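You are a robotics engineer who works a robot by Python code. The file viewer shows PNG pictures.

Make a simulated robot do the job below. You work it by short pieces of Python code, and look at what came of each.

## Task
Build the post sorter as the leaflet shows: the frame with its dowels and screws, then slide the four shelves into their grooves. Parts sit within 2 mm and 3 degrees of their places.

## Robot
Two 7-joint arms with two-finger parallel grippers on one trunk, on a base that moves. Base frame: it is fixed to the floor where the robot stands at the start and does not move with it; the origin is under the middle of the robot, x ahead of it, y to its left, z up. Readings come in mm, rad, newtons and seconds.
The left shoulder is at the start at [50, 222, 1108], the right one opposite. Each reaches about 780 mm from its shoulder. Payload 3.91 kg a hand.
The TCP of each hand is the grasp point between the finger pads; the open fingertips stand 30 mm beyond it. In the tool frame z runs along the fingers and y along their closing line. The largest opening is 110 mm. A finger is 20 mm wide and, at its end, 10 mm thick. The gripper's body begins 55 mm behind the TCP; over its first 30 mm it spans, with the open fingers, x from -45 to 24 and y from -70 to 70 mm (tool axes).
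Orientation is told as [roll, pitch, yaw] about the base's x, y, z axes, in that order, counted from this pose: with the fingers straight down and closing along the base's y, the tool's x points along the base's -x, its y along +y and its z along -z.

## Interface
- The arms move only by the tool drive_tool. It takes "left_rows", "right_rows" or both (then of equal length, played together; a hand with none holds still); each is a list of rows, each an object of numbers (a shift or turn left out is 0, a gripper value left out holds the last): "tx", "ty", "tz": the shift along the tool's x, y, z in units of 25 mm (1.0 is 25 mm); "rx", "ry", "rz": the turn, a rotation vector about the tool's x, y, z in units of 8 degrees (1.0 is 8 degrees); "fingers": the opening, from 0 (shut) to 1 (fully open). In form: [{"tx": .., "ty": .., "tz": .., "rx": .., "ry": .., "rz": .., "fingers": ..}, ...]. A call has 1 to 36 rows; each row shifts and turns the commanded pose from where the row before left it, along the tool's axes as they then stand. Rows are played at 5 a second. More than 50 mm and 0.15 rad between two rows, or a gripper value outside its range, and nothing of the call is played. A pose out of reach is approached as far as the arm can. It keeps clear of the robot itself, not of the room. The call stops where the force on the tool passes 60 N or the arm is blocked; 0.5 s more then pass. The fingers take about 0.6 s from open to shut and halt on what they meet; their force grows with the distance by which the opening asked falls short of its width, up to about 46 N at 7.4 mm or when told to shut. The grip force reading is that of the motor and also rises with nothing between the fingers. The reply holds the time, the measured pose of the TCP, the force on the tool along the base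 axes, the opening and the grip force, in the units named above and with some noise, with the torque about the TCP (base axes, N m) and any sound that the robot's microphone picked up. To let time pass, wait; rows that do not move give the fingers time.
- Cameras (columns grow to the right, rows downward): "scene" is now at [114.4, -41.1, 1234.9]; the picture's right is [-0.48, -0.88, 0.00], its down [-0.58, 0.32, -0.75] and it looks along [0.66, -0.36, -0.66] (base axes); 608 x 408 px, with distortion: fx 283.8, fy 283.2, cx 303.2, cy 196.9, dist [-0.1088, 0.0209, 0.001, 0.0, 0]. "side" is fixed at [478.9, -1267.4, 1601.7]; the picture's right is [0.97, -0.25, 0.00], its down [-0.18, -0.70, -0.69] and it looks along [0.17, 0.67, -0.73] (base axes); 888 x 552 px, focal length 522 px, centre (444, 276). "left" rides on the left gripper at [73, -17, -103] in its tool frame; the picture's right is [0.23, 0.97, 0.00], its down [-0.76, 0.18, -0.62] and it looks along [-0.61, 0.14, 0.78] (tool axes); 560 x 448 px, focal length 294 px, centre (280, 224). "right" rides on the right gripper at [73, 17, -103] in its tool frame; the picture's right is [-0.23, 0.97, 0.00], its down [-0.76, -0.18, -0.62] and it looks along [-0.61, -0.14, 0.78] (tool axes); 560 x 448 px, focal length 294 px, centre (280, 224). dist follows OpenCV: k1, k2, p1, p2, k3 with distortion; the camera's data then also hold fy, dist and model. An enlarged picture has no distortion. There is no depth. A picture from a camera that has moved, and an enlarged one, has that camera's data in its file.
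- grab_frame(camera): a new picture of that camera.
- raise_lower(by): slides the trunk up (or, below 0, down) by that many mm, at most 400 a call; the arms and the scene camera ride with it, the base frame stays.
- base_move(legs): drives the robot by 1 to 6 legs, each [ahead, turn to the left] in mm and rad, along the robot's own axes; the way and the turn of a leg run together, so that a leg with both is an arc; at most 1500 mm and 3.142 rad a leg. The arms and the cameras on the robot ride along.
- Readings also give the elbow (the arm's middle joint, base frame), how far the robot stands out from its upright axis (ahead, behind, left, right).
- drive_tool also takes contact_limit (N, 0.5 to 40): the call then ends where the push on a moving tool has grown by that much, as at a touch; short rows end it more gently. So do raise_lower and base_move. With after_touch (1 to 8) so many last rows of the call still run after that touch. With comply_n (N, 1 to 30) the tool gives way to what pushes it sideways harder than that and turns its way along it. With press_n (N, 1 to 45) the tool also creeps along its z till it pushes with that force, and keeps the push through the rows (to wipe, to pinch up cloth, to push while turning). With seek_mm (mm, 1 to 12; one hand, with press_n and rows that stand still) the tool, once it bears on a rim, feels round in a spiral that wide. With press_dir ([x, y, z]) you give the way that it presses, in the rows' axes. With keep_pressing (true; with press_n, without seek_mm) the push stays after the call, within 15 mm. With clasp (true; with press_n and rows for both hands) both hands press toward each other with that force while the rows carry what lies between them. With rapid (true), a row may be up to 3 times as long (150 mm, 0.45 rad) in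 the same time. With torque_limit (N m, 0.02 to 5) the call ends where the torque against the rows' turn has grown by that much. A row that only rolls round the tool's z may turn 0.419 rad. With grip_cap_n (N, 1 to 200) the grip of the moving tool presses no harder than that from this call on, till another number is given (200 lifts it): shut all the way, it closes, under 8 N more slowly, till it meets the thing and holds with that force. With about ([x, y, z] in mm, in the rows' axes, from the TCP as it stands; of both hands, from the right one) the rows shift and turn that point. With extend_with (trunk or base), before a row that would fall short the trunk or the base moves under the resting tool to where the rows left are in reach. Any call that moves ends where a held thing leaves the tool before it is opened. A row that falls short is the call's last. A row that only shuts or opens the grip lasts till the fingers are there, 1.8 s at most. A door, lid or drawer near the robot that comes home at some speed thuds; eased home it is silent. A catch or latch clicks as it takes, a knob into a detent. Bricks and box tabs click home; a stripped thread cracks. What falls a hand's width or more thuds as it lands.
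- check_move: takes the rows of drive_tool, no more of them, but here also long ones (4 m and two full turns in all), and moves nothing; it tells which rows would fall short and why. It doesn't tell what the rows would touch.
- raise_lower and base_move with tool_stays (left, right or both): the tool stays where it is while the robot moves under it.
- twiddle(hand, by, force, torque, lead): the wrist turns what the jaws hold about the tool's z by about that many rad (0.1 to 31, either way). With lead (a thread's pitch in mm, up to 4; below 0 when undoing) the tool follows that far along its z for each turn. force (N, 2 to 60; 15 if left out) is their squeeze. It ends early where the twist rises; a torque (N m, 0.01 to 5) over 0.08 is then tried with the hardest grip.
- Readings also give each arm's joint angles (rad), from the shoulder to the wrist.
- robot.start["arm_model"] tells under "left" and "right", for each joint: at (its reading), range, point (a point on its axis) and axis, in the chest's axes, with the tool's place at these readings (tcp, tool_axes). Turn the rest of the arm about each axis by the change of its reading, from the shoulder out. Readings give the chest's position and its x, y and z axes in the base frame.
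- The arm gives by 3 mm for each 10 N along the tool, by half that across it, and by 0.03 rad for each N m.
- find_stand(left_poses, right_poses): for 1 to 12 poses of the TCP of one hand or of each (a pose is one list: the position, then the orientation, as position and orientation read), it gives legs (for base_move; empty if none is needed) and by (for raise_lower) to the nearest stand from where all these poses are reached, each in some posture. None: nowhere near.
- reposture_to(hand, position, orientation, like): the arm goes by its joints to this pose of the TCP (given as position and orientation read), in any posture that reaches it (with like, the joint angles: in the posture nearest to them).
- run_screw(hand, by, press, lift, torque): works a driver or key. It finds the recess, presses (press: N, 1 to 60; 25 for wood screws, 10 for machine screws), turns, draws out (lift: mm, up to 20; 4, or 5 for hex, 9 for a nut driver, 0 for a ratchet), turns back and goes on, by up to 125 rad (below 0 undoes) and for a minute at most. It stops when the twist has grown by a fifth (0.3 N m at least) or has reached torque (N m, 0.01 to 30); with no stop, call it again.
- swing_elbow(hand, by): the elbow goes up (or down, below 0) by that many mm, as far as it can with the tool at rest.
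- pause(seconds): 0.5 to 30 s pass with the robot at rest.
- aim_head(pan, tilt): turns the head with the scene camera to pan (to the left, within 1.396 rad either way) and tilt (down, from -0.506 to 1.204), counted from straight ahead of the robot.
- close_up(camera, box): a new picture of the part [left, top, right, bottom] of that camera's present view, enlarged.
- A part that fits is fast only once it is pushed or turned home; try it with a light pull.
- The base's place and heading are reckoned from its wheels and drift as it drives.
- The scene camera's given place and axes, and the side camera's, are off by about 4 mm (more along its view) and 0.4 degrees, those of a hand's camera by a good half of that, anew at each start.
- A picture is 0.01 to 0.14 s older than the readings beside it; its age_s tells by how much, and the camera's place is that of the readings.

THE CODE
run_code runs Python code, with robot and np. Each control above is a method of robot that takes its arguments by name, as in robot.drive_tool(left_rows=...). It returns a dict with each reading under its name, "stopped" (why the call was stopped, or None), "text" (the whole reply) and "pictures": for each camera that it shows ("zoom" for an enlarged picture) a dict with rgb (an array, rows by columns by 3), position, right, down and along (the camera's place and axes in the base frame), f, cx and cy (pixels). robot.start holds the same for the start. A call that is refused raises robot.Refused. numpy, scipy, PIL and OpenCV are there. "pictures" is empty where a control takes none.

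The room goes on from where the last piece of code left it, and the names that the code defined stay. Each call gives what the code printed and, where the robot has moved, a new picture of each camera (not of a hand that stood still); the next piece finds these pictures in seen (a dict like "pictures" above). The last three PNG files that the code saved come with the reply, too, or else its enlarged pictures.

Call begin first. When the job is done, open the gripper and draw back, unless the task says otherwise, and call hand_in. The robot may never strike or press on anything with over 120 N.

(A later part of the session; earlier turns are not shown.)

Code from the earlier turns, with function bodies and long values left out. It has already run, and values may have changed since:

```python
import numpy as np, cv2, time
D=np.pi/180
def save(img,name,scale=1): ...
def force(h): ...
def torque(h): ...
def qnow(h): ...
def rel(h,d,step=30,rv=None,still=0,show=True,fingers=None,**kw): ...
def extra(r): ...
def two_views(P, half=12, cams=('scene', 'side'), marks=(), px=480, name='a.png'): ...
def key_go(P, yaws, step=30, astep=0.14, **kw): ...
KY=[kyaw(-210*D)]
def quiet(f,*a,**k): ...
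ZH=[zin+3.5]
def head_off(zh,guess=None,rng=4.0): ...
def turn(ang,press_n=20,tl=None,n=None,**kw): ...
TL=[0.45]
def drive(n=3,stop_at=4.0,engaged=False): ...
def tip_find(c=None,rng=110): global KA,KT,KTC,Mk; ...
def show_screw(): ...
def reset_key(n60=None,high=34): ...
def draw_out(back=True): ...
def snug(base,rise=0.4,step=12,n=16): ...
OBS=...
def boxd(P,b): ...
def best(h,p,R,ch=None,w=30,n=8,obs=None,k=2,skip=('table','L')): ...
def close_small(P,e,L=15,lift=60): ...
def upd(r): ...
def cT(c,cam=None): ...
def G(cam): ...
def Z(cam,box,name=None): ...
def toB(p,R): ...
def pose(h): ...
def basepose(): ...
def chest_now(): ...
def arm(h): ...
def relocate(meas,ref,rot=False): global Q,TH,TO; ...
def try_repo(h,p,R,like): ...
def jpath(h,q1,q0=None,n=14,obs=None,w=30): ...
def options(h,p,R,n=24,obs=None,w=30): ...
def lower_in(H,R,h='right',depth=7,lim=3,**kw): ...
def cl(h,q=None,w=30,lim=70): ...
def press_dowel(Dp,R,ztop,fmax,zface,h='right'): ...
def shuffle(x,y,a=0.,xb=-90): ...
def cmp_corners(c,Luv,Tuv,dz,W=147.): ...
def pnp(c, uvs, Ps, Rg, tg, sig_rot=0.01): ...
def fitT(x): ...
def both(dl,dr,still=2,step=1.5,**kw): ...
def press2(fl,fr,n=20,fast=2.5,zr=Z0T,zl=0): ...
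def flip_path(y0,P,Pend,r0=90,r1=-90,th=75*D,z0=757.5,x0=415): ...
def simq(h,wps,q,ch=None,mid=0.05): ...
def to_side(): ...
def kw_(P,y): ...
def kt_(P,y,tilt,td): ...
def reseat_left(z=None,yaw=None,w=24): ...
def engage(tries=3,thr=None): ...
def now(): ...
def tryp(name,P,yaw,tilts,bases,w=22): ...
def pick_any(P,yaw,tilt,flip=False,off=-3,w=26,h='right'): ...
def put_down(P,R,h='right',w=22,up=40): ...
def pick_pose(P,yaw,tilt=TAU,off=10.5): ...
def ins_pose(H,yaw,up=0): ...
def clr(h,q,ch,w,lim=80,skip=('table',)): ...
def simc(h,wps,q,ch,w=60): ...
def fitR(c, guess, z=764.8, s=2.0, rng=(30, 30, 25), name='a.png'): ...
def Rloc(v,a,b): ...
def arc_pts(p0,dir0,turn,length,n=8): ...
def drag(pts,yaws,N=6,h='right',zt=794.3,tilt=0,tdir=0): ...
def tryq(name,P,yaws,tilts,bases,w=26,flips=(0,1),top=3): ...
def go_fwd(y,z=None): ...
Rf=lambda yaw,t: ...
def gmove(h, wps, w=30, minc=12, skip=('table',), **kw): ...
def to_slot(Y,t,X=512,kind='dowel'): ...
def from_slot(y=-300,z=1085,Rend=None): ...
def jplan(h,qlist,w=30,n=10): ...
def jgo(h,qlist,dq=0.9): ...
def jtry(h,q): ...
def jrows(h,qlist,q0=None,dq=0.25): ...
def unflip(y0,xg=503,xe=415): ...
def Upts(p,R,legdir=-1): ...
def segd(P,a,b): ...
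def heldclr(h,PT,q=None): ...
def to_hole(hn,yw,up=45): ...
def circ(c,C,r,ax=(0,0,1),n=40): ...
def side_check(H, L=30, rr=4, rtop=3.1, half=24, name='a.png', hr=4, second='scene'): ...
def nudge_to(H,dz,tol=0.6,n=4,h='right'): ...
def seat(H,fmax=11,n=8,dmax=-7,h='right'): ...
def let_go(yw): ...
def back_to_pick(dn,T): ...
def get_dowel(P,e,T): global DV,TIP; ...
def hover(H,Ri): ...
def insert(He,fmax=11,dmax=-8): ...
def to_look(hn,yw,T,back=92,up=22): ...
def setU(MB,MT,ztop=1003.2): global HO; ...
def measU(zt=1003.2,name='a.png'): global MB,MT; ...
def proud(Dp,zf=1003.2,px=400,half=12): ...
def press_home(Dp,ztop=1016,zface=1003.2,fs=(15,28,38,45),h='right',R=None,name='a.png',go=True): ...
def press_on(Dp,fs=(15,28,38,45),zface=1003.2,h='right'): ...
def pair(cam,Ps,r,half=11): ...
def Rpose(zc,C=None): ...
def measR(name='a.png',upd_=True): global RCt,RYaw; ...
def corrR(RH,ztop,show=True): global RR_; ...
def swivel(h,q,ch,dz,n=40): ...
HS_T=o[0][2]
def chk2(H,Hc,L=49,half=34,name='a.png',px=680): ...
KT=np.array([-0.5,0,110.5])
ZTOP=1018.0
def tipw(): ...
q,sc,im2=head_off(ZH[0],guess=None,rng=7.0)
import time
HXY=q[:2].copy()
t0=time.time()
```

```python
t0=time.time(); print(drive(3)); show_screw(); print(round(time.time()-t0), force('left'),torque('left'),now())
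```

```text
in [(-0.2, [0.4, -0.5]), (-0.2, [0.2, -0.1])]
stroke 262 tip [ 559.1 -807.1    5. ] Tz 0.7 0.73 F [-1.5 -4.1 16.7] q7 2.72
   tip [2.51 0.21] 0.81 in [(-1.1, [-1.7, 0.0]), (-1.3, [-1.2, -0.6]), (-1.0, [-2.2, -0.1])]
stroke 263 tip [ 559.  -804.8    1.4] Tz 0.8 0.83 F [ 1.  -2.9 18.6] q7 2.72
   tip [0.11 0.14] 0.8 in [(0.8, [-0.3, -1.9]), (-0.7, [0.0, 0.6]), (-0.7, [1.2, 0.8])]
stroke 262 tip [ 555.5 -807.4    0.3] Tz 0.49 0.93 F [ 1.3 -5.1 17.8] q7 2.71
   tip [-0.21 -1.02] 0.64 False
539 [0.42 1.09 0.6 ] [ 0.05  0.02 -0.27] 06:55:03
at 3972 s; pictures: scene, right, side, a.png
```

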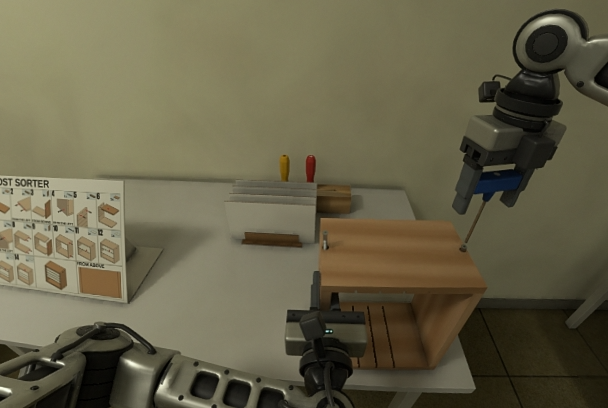

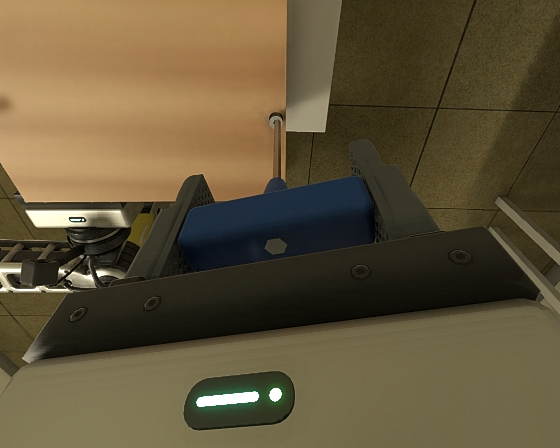

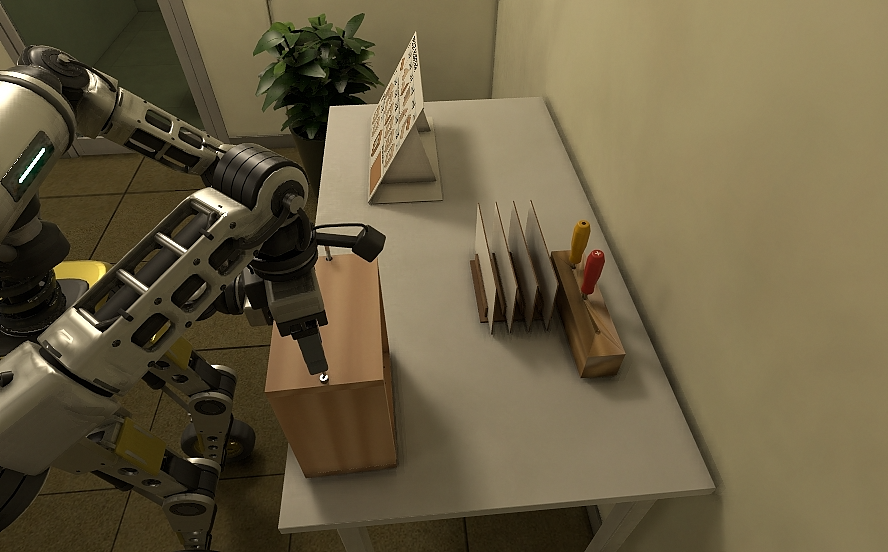

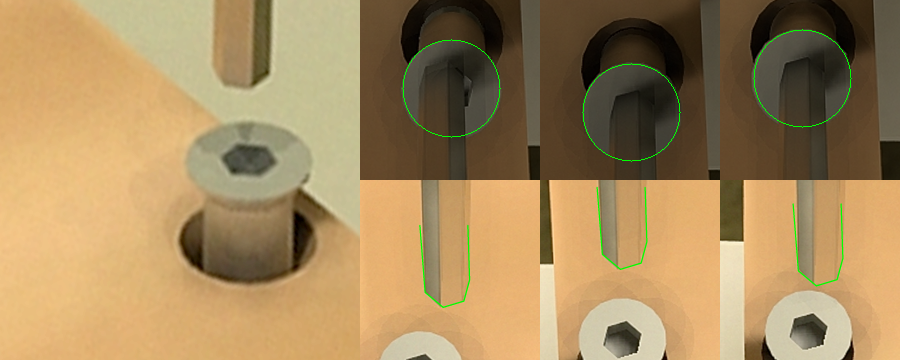

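```python
t0=time.time(); print(drive(2,stop_at=0.0)); show_screw(); print(round(time.time()-t0), force('left'),torque('left'),now(),ZH[0]-ZTOP,TL)
```

```text
in [(-3.8, [1.7, -1.2])]
stroke 263 tip [ 554.3 -807.2   -2.8] Tz 0.48 1.02 F [-1.  -3.8 17.5] q7 2.72
   tip [-0.42 -0.63] 0.78 in [(0.1, [1.0, 1.5]), (-0.7, [1.0, -1.9]), (-0.7, [2.8, -1.6])]
stroke 232 tip [ 554.2 -806.8   -4.2] Tz 1.01 1.07 F [-0.7 -4.1 16.1] q7 2.7
   tip [-0.44 -0.98] 0.62 False
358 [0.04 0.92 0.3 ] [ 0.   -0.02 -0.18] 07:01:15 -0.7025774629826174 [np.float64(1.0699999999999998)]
at 4028 s; pictures: scene, right, left, side, a.png
```

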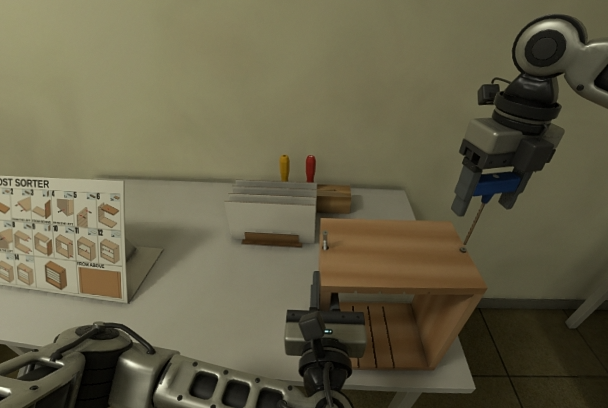

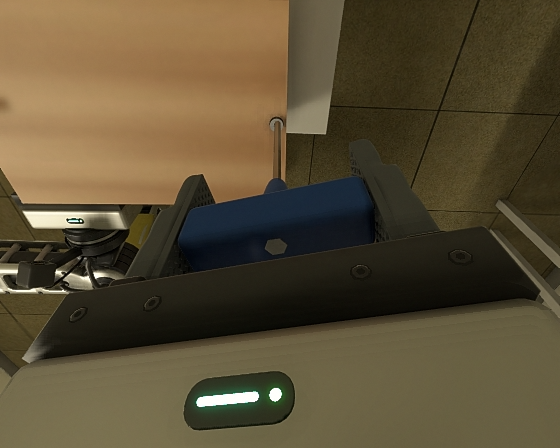

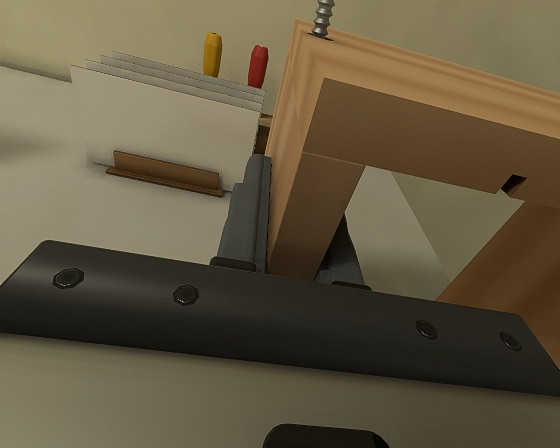

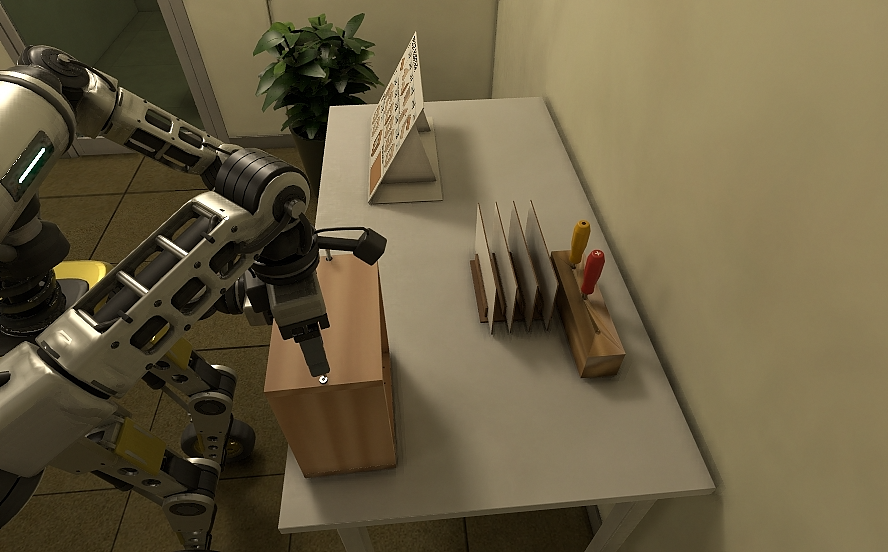

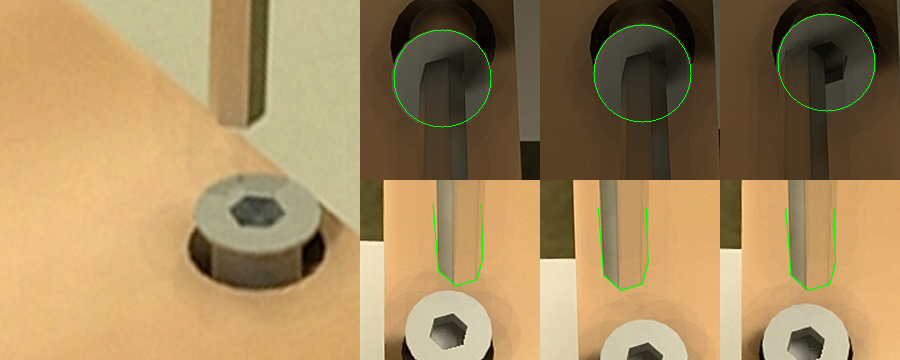

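```python
Hs=np.array([554.5,-804,ZTOP])
t0=time.time(); print(drive(1,stop_at=4.0)); show_screw(); print(round(time.time()-t0), force('left'),torque('left'),now(),ZH[0]-ZTOP,TL)
```

```text
in [(-0.4, [-0.1, -1.3]), (-2.0, [1.0, 1.1]), (-2.3, [0.9, 1.2])]
stroke 264 tip [ 553.9 -806.9   -7.8] Tz 1.1 1.11 F [-2.  -2.2 16.9] q7 2.72
   tip [-1.72 -2.02] 0.74 False
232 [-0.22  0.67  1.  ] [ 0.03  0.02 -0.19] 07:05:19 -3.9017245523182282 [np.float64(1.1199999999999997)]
at 4072 s; pictures: scene, right, side, a.png
```

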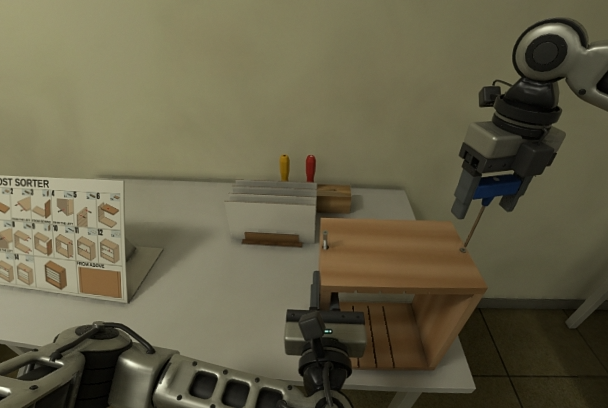

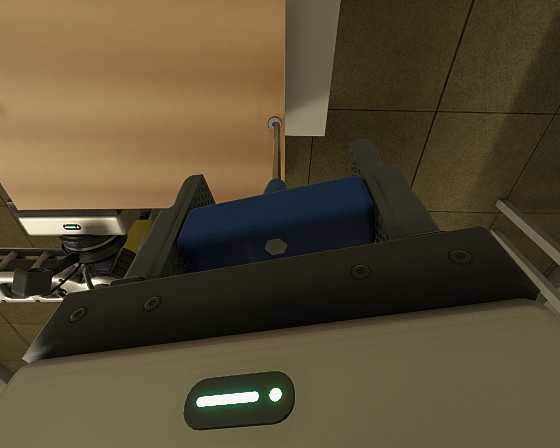

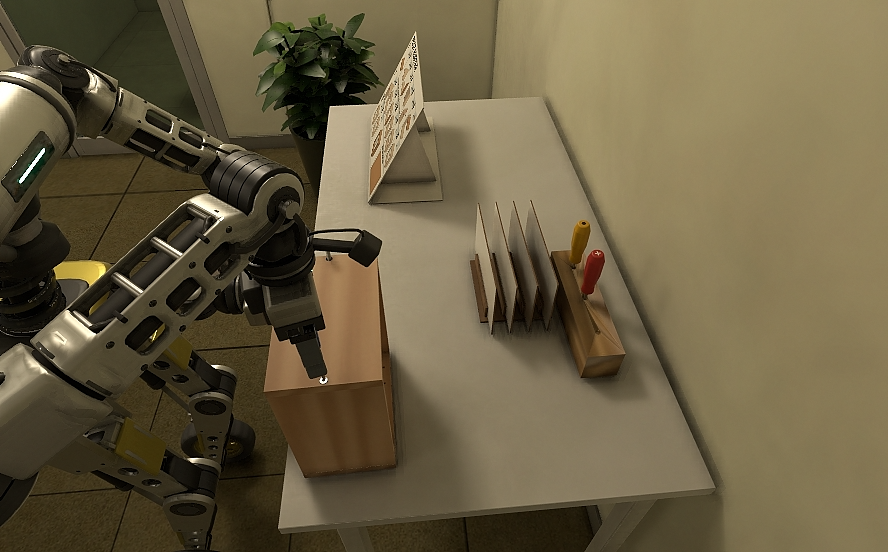

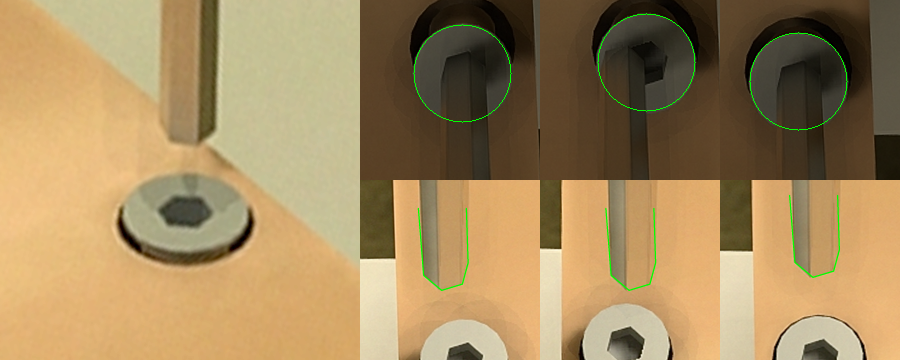

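```python
t0=time.time()
if engage():
    snug(1.16,rise=0.42,n=20); print(tipw()-[0,0,ZTOP],qnow('right')[6],torque('left'))
    draw_out(back=False)
show_screw(); print(round(time.time()-t0), force('left'),torque('left'),now())
```

```text
not in [(-0.0, [-2.6, 0.8]), (-0.9, [-0.3, 0.3])] -0.9 Tz 0.039999999999999994
   tip [-1.59 -1.49] 0.88   not in [(-1.8, [-0.6, -2.5]), (-1.3, [-1.8, 0.1]), (-1.3, [-1.5, 0.5])] -0.9 Tz 0.059999999999999984
   tip [ 0.05 -1.32] 0.89 in [(-1.3, [-0.4, 0.4])]
['stopped in row 2 (right hand): the torque grew by the amount asked; the commanded pose is now the measured one']
snug [(96, 1.03), (83, 0.61), (82, 0.22)]
[ 555.51 -805.83   -7.48] -0.546 [-0.01 -0.   -0.13]
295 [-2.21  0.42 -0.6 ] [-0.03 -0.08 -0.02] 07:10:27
at 4113 s; pictures: scene, right, left, side, a.png
```

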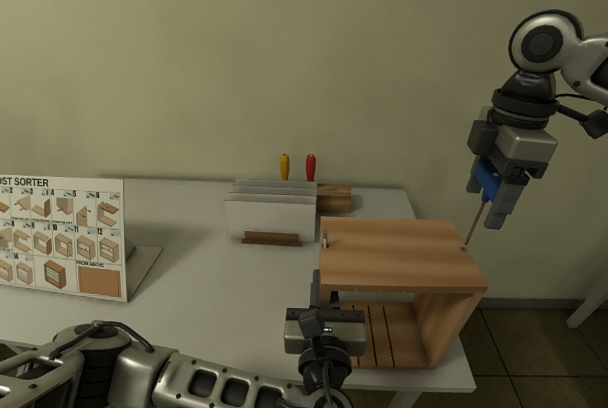

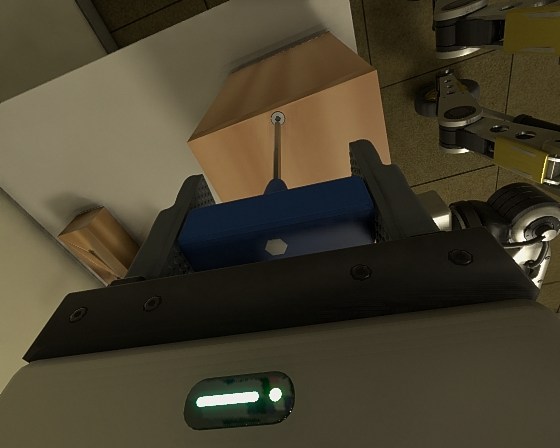

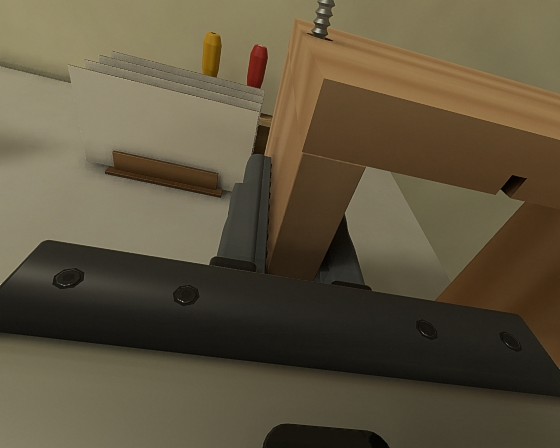

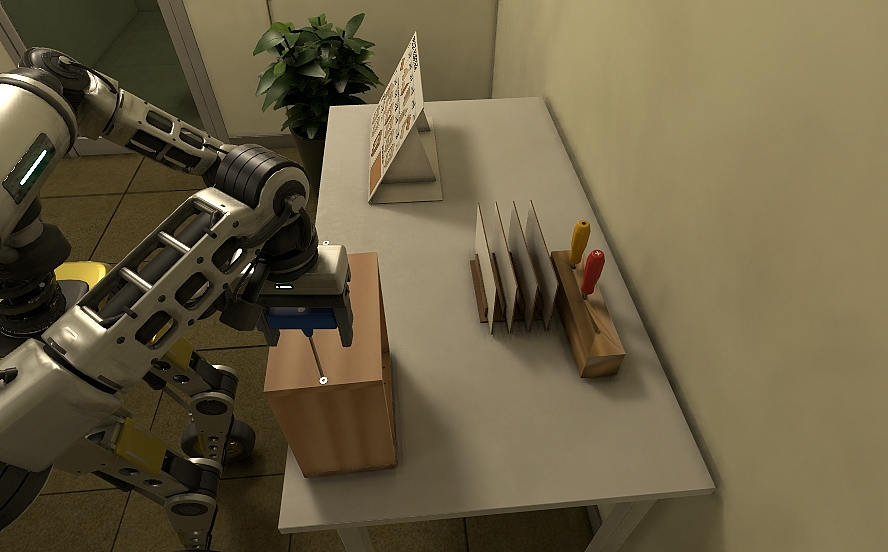

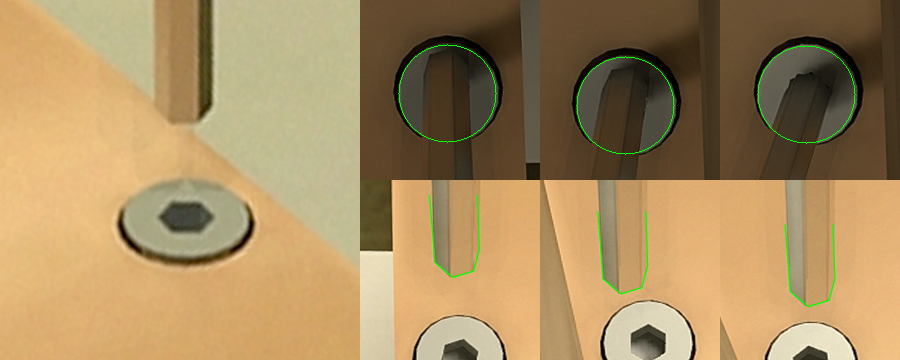

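```python
t0=time.time(); ZH[0]=ZTOP-4.0
reset_key()
def snug2(lim=1.55,ang=80):
    for k in range(3):
        turn(-2.5*D,press_n=18,n=3); tn=torque('right')[2]; y0=KY[0]
        a=min(ang*D,2.72-qnow('right')[6])
        if a<10*D: print('end of range'); return False
        r=turn(a,press_n=18,n=max(8,int(a/D/2.3)),tl=lim-max(tn,0))
        print('start Tz',round(tn,2),'turned',round(np.degrees(y0-KY[0]),1),'Tz',round(torque('right')[2],2),'tip',np.round(tipw()-[0,0,ZTOP],1),'left',np.round(torque('left'),2),extra(r))
        if r['stopped']: return True
    return False
if engage():
    st=snug2(); print(st)
show_screw(); print(round(time.time()-t0),now())
```

```text
tip [-0.06 -0.42] 0.9 in [(-3.5, [-0.4, 0.4])]
start Tz 0.31 turned 50.5 Tz 0.02 tip [ 554.3 -804.2   -9.7] left [ 0.    0.   -0.03] ['stopped in row 24 (right hand): the torque grew by the amount asked; the commanded pose is now the measured one']
True
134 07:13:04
at 4134 s; pictures: scene, right, left, side, a.png
```

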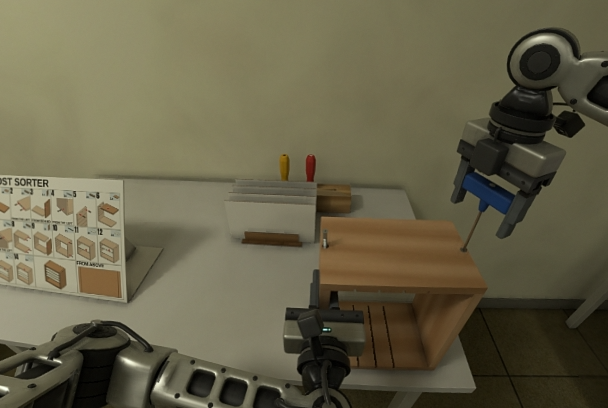

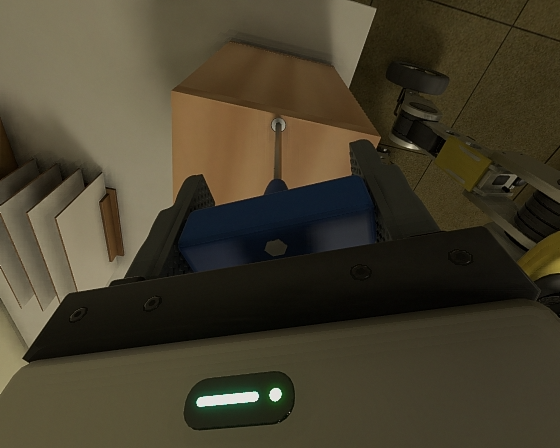

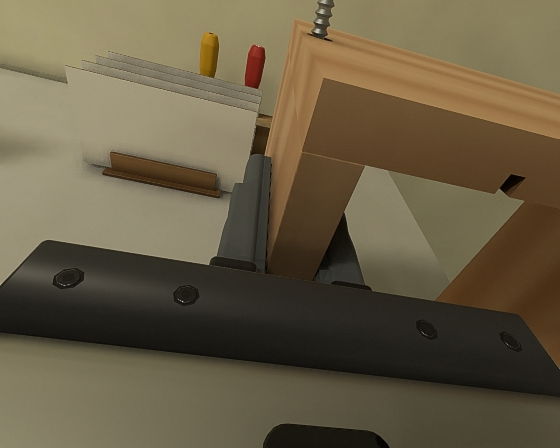

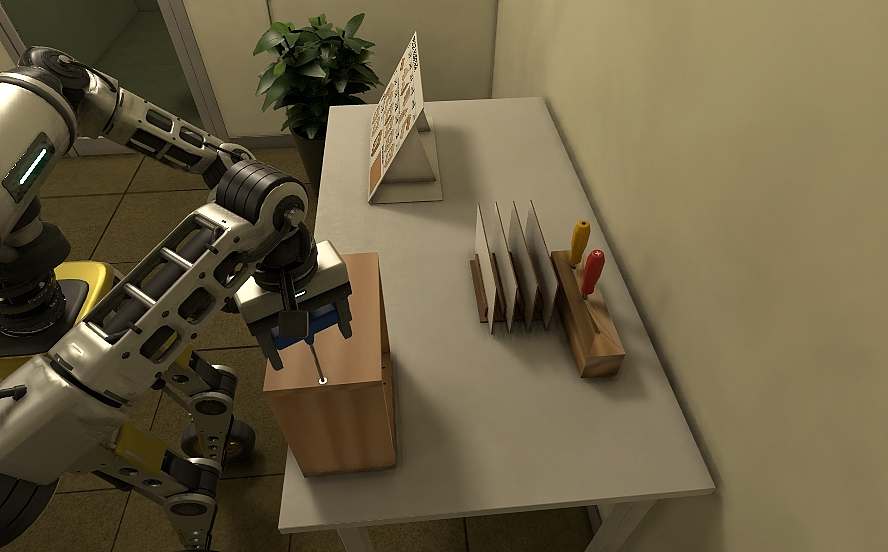

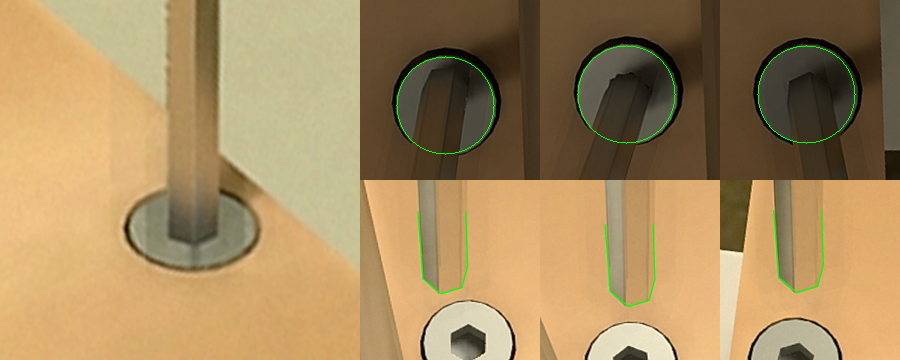

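```python
tn=torque('right')[2]; y0=KY[0]
r=turn(18*D,press_n=18,n=12,tl=1.55-max(tn,0)); print(tn,np.degrees(y0-KY[0]),torque('right'),extra(r))
draw_out(back=False); show_screw(); print(force('right'),tipw())
```

```text
0.019999999999999997 1.1486929046729515 [-0.01  0.1   0.04] ['stopped in row 4 (right hand): the torque grew by the amount asked; the commanded pose is now the measured one']
[ 0.14 -0.79 -0.6 ] [ 555.25 -804.1  1021.92]
at 4137 s; pictures: scene, right, left, side, a.png
```

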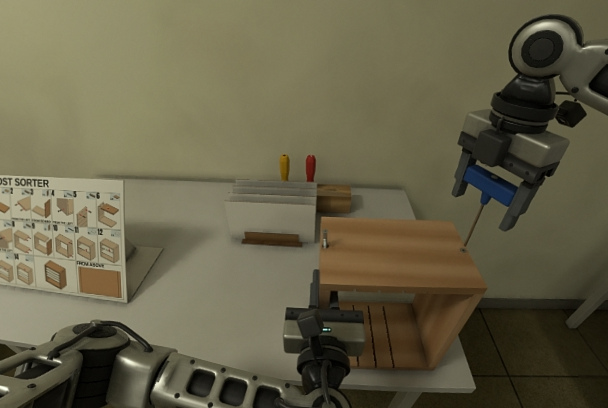

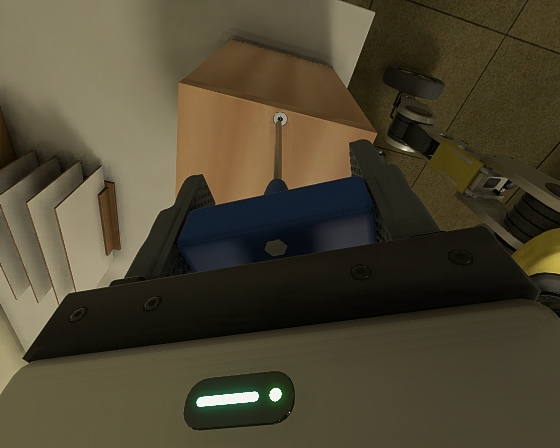

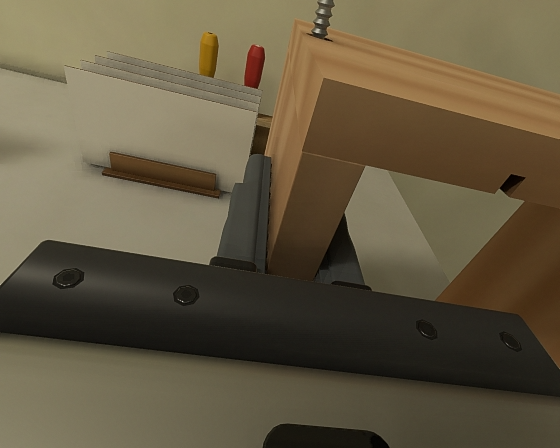

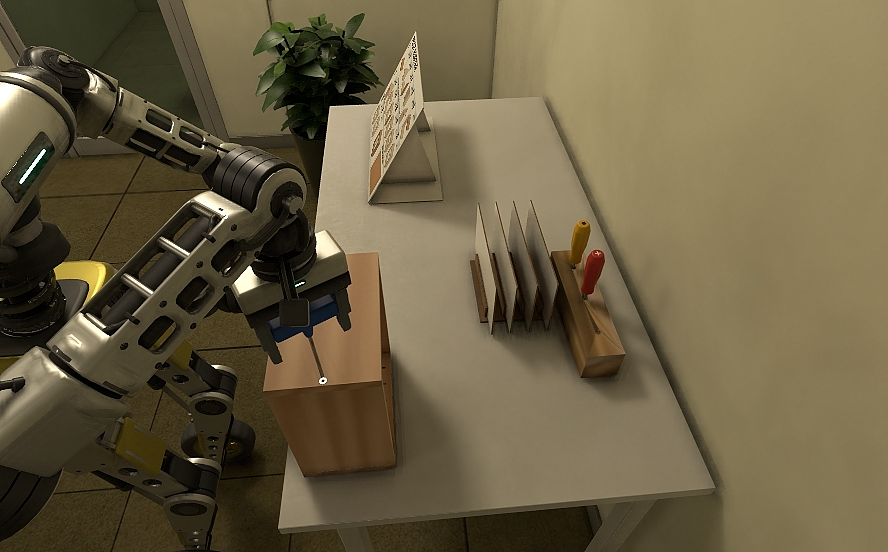

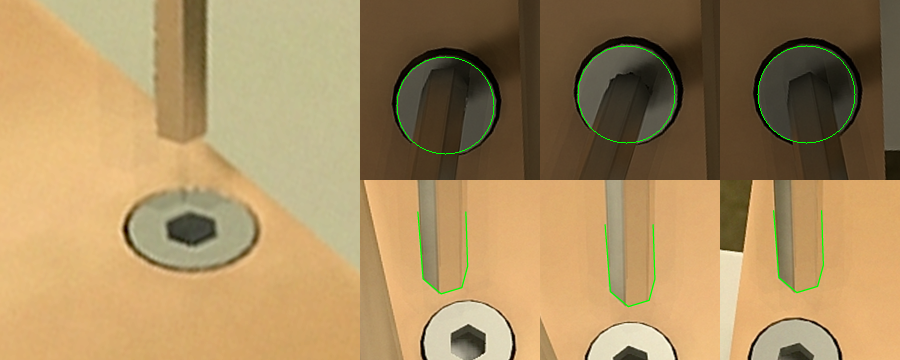

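```python
OBS.pop('sB',None)
quiet(rel,'right',[0,0,65],step=10)
Hs=np.array([547.,-583.,ZTOP]); HXY=Hs[:2].copy(); ZH[0]=ZTOP+27.7; TL[0]=0.25
key_go([552,-700,1088],KY[0]+50*D); key_go([*HXY,1085],210*D); print(qnow('right'),clr('right',qnow('right'),None,76),np.degrees(KY[0]))
im,s_=tip_find(rng=130); print(KT,s_)
key_go([*HXY,ZH[0]+16],KY[0]+(qnow('right')[6]+2.65)); print(tipw(),qnow('right'))
q,sc,im2=head_off(ZH[0],guess=None,rng=7.0); print(q,sc)
vs=two_views(HS_T+[0,0,60],50,cams=('side','scene'),px=500); save(np.hstack([im,im2]),'b.png')
```

```text
[ 1.87  0.21 -1.43  1.33  1.81 -1.82 -2.47] {} 209.8713984775059
[  0.33  -0.55 110.5 ] 0.85728430946962
[ 546.7  -584.26 1060.6 ] [ 1.83  0.23 -1.46  1.38  1.78 -1.78 -2.63]
[ 549.1  -577.96 1045.7 ] 0.04069351777434349
at 4143 s; pictures: scene, right, left, side, a.png, b.png
```

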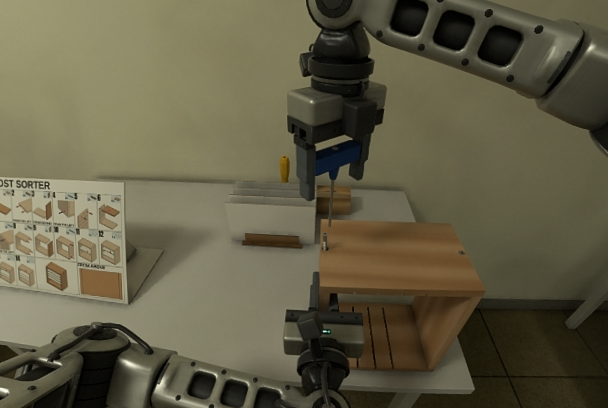

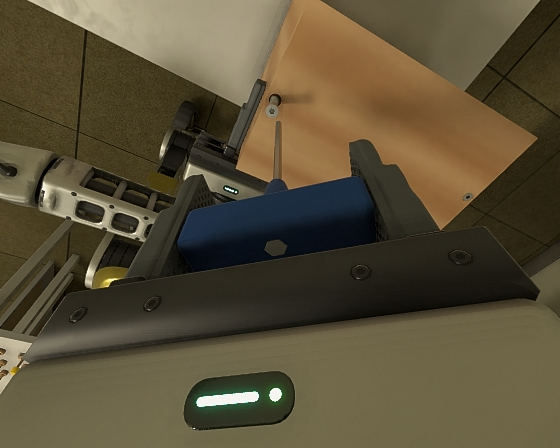

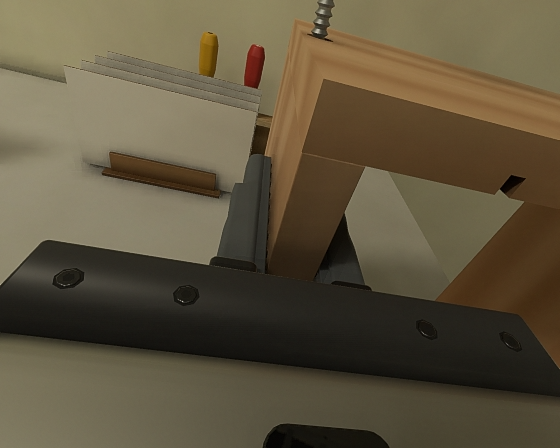

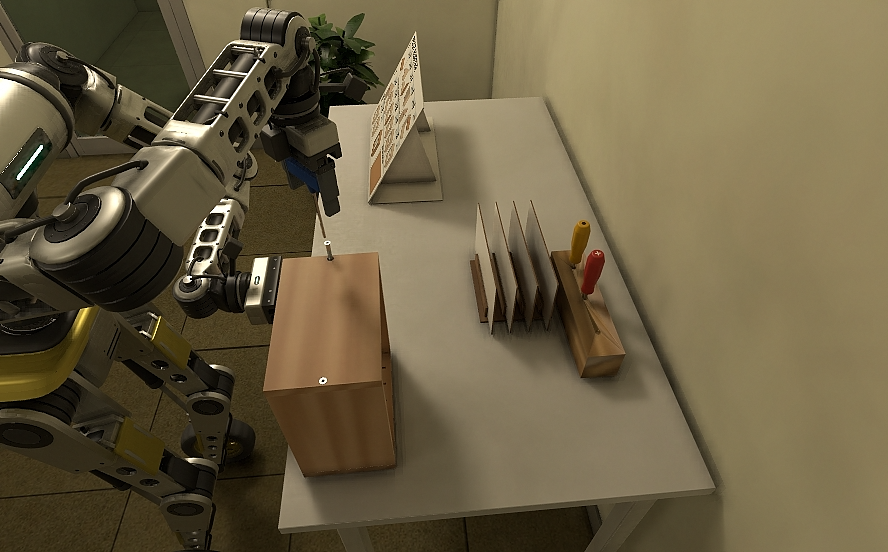

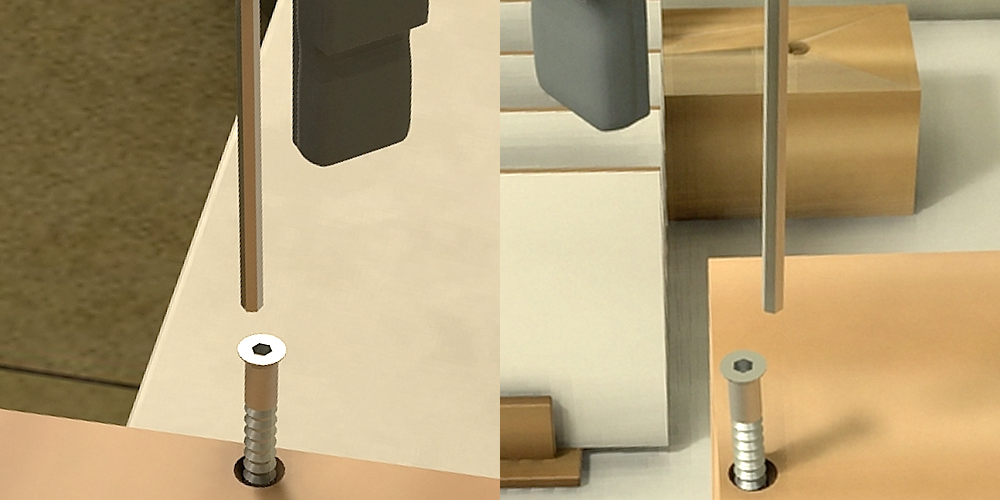

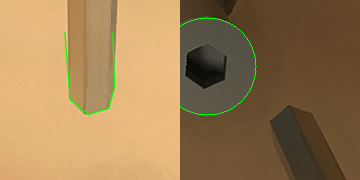

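```python
HXY=q[:2].copy(); key_go([*HXY,ZH[0]+6],KY[0])
ok=engage(); print(ok,tipw(),force('right'),torque('right'))
vs=two_views(HS_T+[0,0,22],30,cams=('side','scene'),px=500)
```

```text
in [(-2.9, [0.8, -0.1])]
True [ 549.21 -576.54 1040.81] [-0.43 -1.6  13.9 ] [-0.08  0.01  0.18]
at 4152 s; pictures: scene, right, left, side, a.png
```

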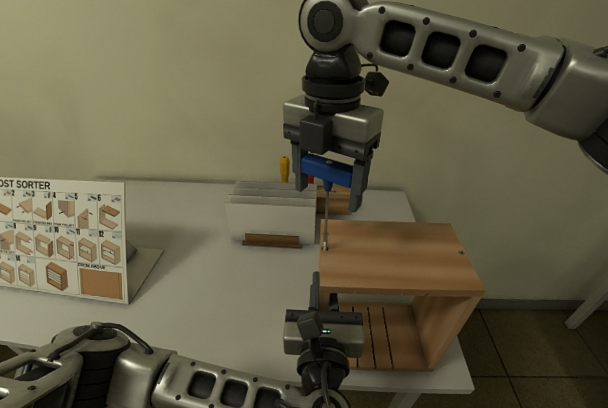

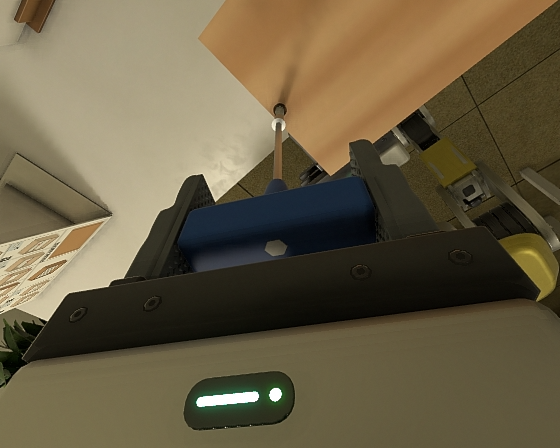

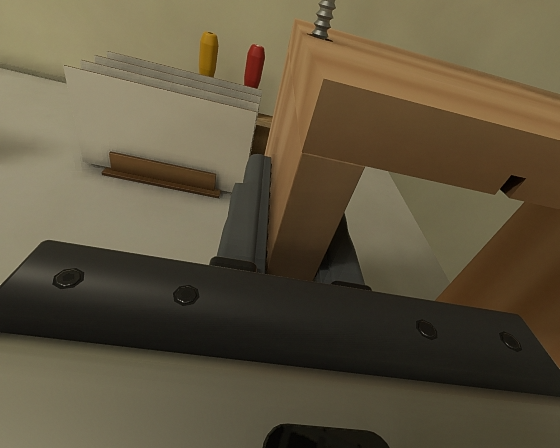

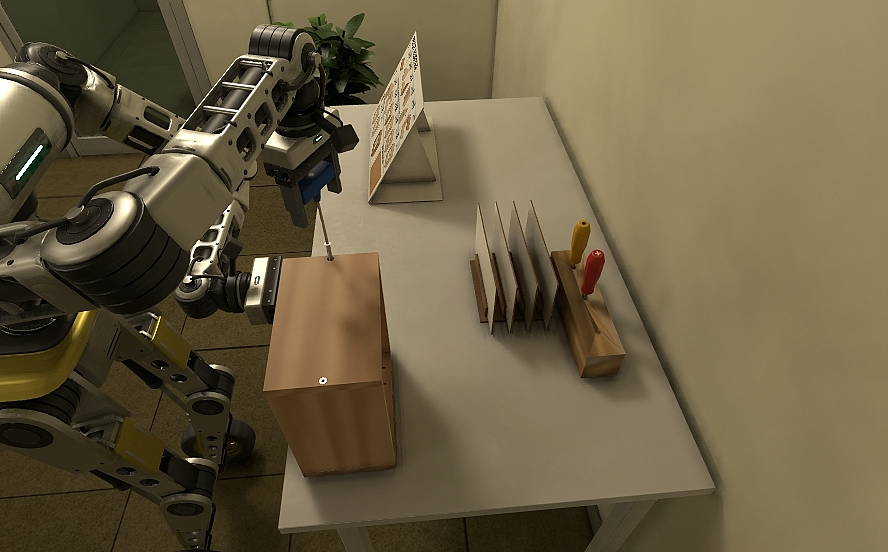

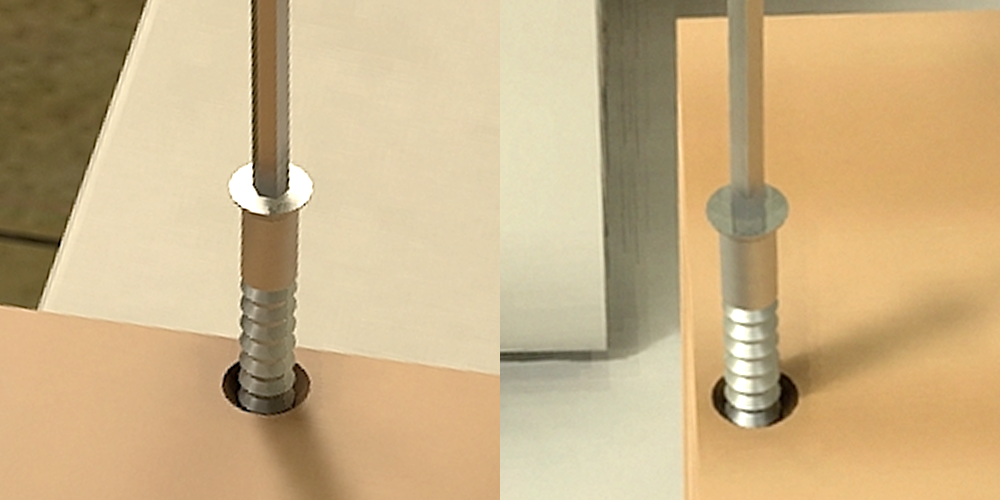

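```python
R_=pose('right')[1]; d=R_.T@np.array([-0.7,-2.2,0])/25/2
r=upd(robot.drive_tool(right_rows=[dict(tx=float(d[0]),ty=float(d[1]),tz=float(d[2]))]*2+[dict(tx=0.0)]*2,press_n=12.0)); print(tipw(),force('right'))
Hs=np.array([546.,-580.,ZTOP]); HXY=np.array([548.5,-579.3])
t0=time.time(); print(drive(2,engaged=True)); show_screw(); print(round(time.time()-t0), force('left'),torque('left'),now())
```

```text
[ 548.26 -579.63 1039.81] [-0.09  1.1   9.8 ]
stroke 236 tip [ 547.8 -581.4   20. ] Tz 0.18 0.22 F [ 0.2 -2.  18.5] q7 2.69
   tip [1.77 0.68] 0.87 in [(-1.1, [-1.0, 0.1]), (-0.2, [1.4, 0.0]), (-0.2, [0.1, 2.2])]
stroke 233 tip [ 549.6 -580.1   18.9] Tz 0.23 0.29 F [ 1.2 -0.1 17.4] q7 2.7
   tip [-1.24 -0.68] 0.86 False
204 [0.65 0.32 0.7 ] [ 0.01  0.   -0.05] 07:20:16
at 4200 s; pictures: scene, right, left, side, a.png
```

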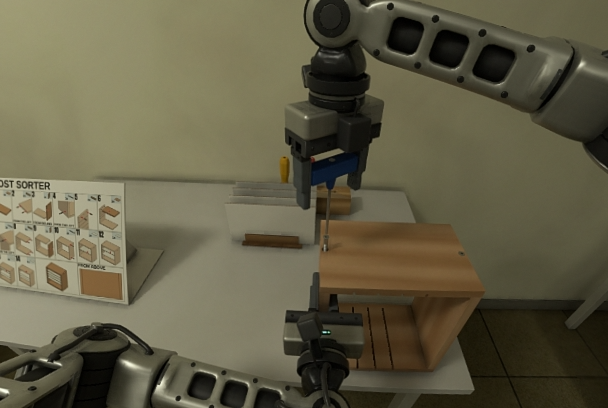

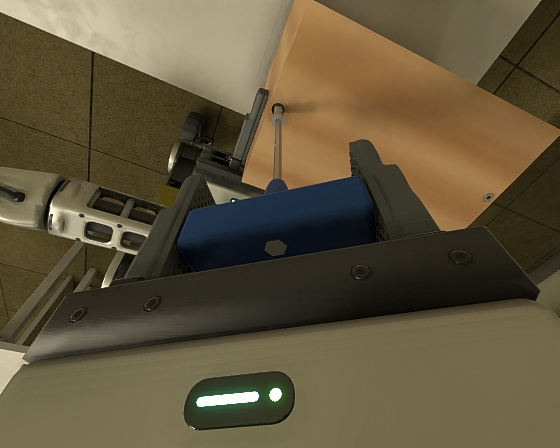

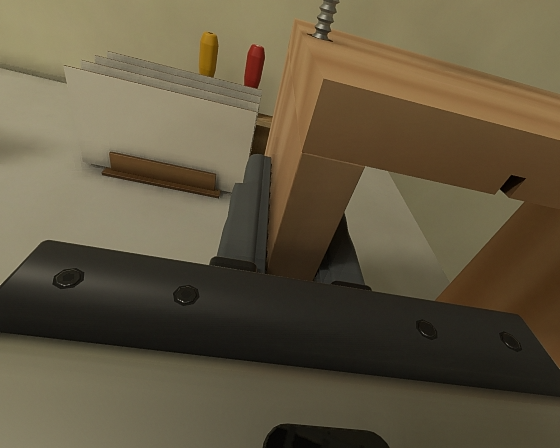

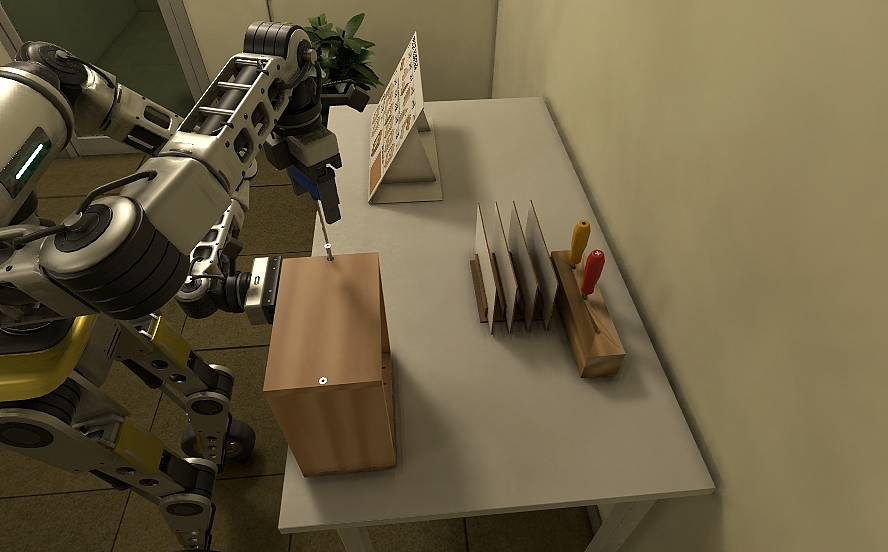

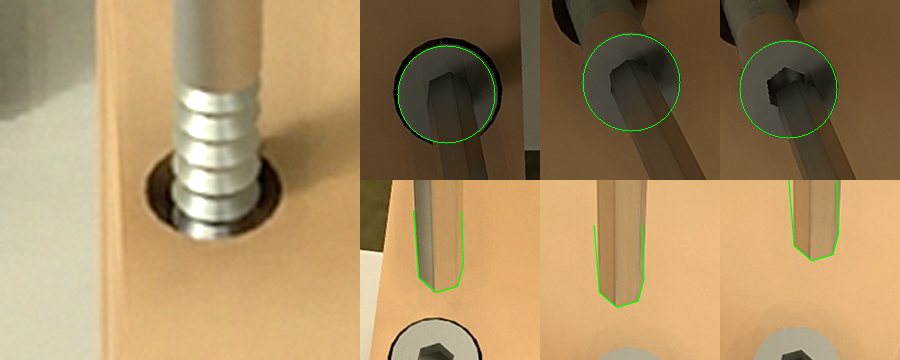

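```python
t0=time.time(); print(drive(4)); show_screw(); print(round(time.time()-t0), force('left'),torque('left'),now())
```

```text
not in [(-1.2, [-0.1, 0.3])] -1.2 Tz 0.04999999999999999
   tip [-0.28 -0.59] 0.89 in [(-1.5, [0.4, -1.2]), (-1.5, [0.7, -1.1]), (-2.0, [1.4, -0.2])]
stroke 254 tip [ 548.3 -581.4   15.3] Tz 0.33 0.38 F [-0.  -2.8 17.6] q7 2.7
   tip [-1.81 -0.08] 0.9   not in [(-0.8, [-0.8, 1.0]), (-0.0, [0.7, 1.4]), (-0.0, [1.3, 1.2])] -1.7 Tz 0.019999999999999997
   tip [-1.6  -1.06] 0.9   not in [(-1.2, [0.4, 0.8]), (-1.2, [0.5, 0.8]), (-1.2, [0.4, 0.2])] -0.9 Tz 0.04999999999999999
   tip [-1.91  0.13] 0.98 in [(-0.2, [0.0, -4.0]), (-0.8, [0.1, -3.7]), (-0.6, [3.0, 0.5])]
stroke 212 tip [ 548.8 -583.2   14.8] Tz 0.36 0.43 F [ 0.8 -1.6 17.7] q7 2.7
   tip [-0.46  1.04] 0.84 in [(-0.1, [-0.7, -0.1]), (-0.3, [-0.7, -0.1]), (-2.6, [-0.5, 2.0])]
stroke 263 tip [ 549.8 -580.3   10.6] Tz 0.45 0.48 F [ 1.7 -3.7 15.3] q7 2.71
   tip [-1.34 -1.03] 0.76 in [(-0.4, [1.0, 2.0]), (-0.8, [0.5, 0.6]), (-0.8, [0.0, -0.1])]
stroke 233 tip [ 547.4 -581.3    9.4] Tz 0.51 0.57 F [-0.6 -4.9 17.1] q7 2.71
   tip [-0.6   0.66] 0.85 False
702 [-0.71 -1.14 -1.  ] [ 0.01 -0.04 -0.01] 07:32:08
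at 4349 s; pictures: scene, right, left, side, a.png
```

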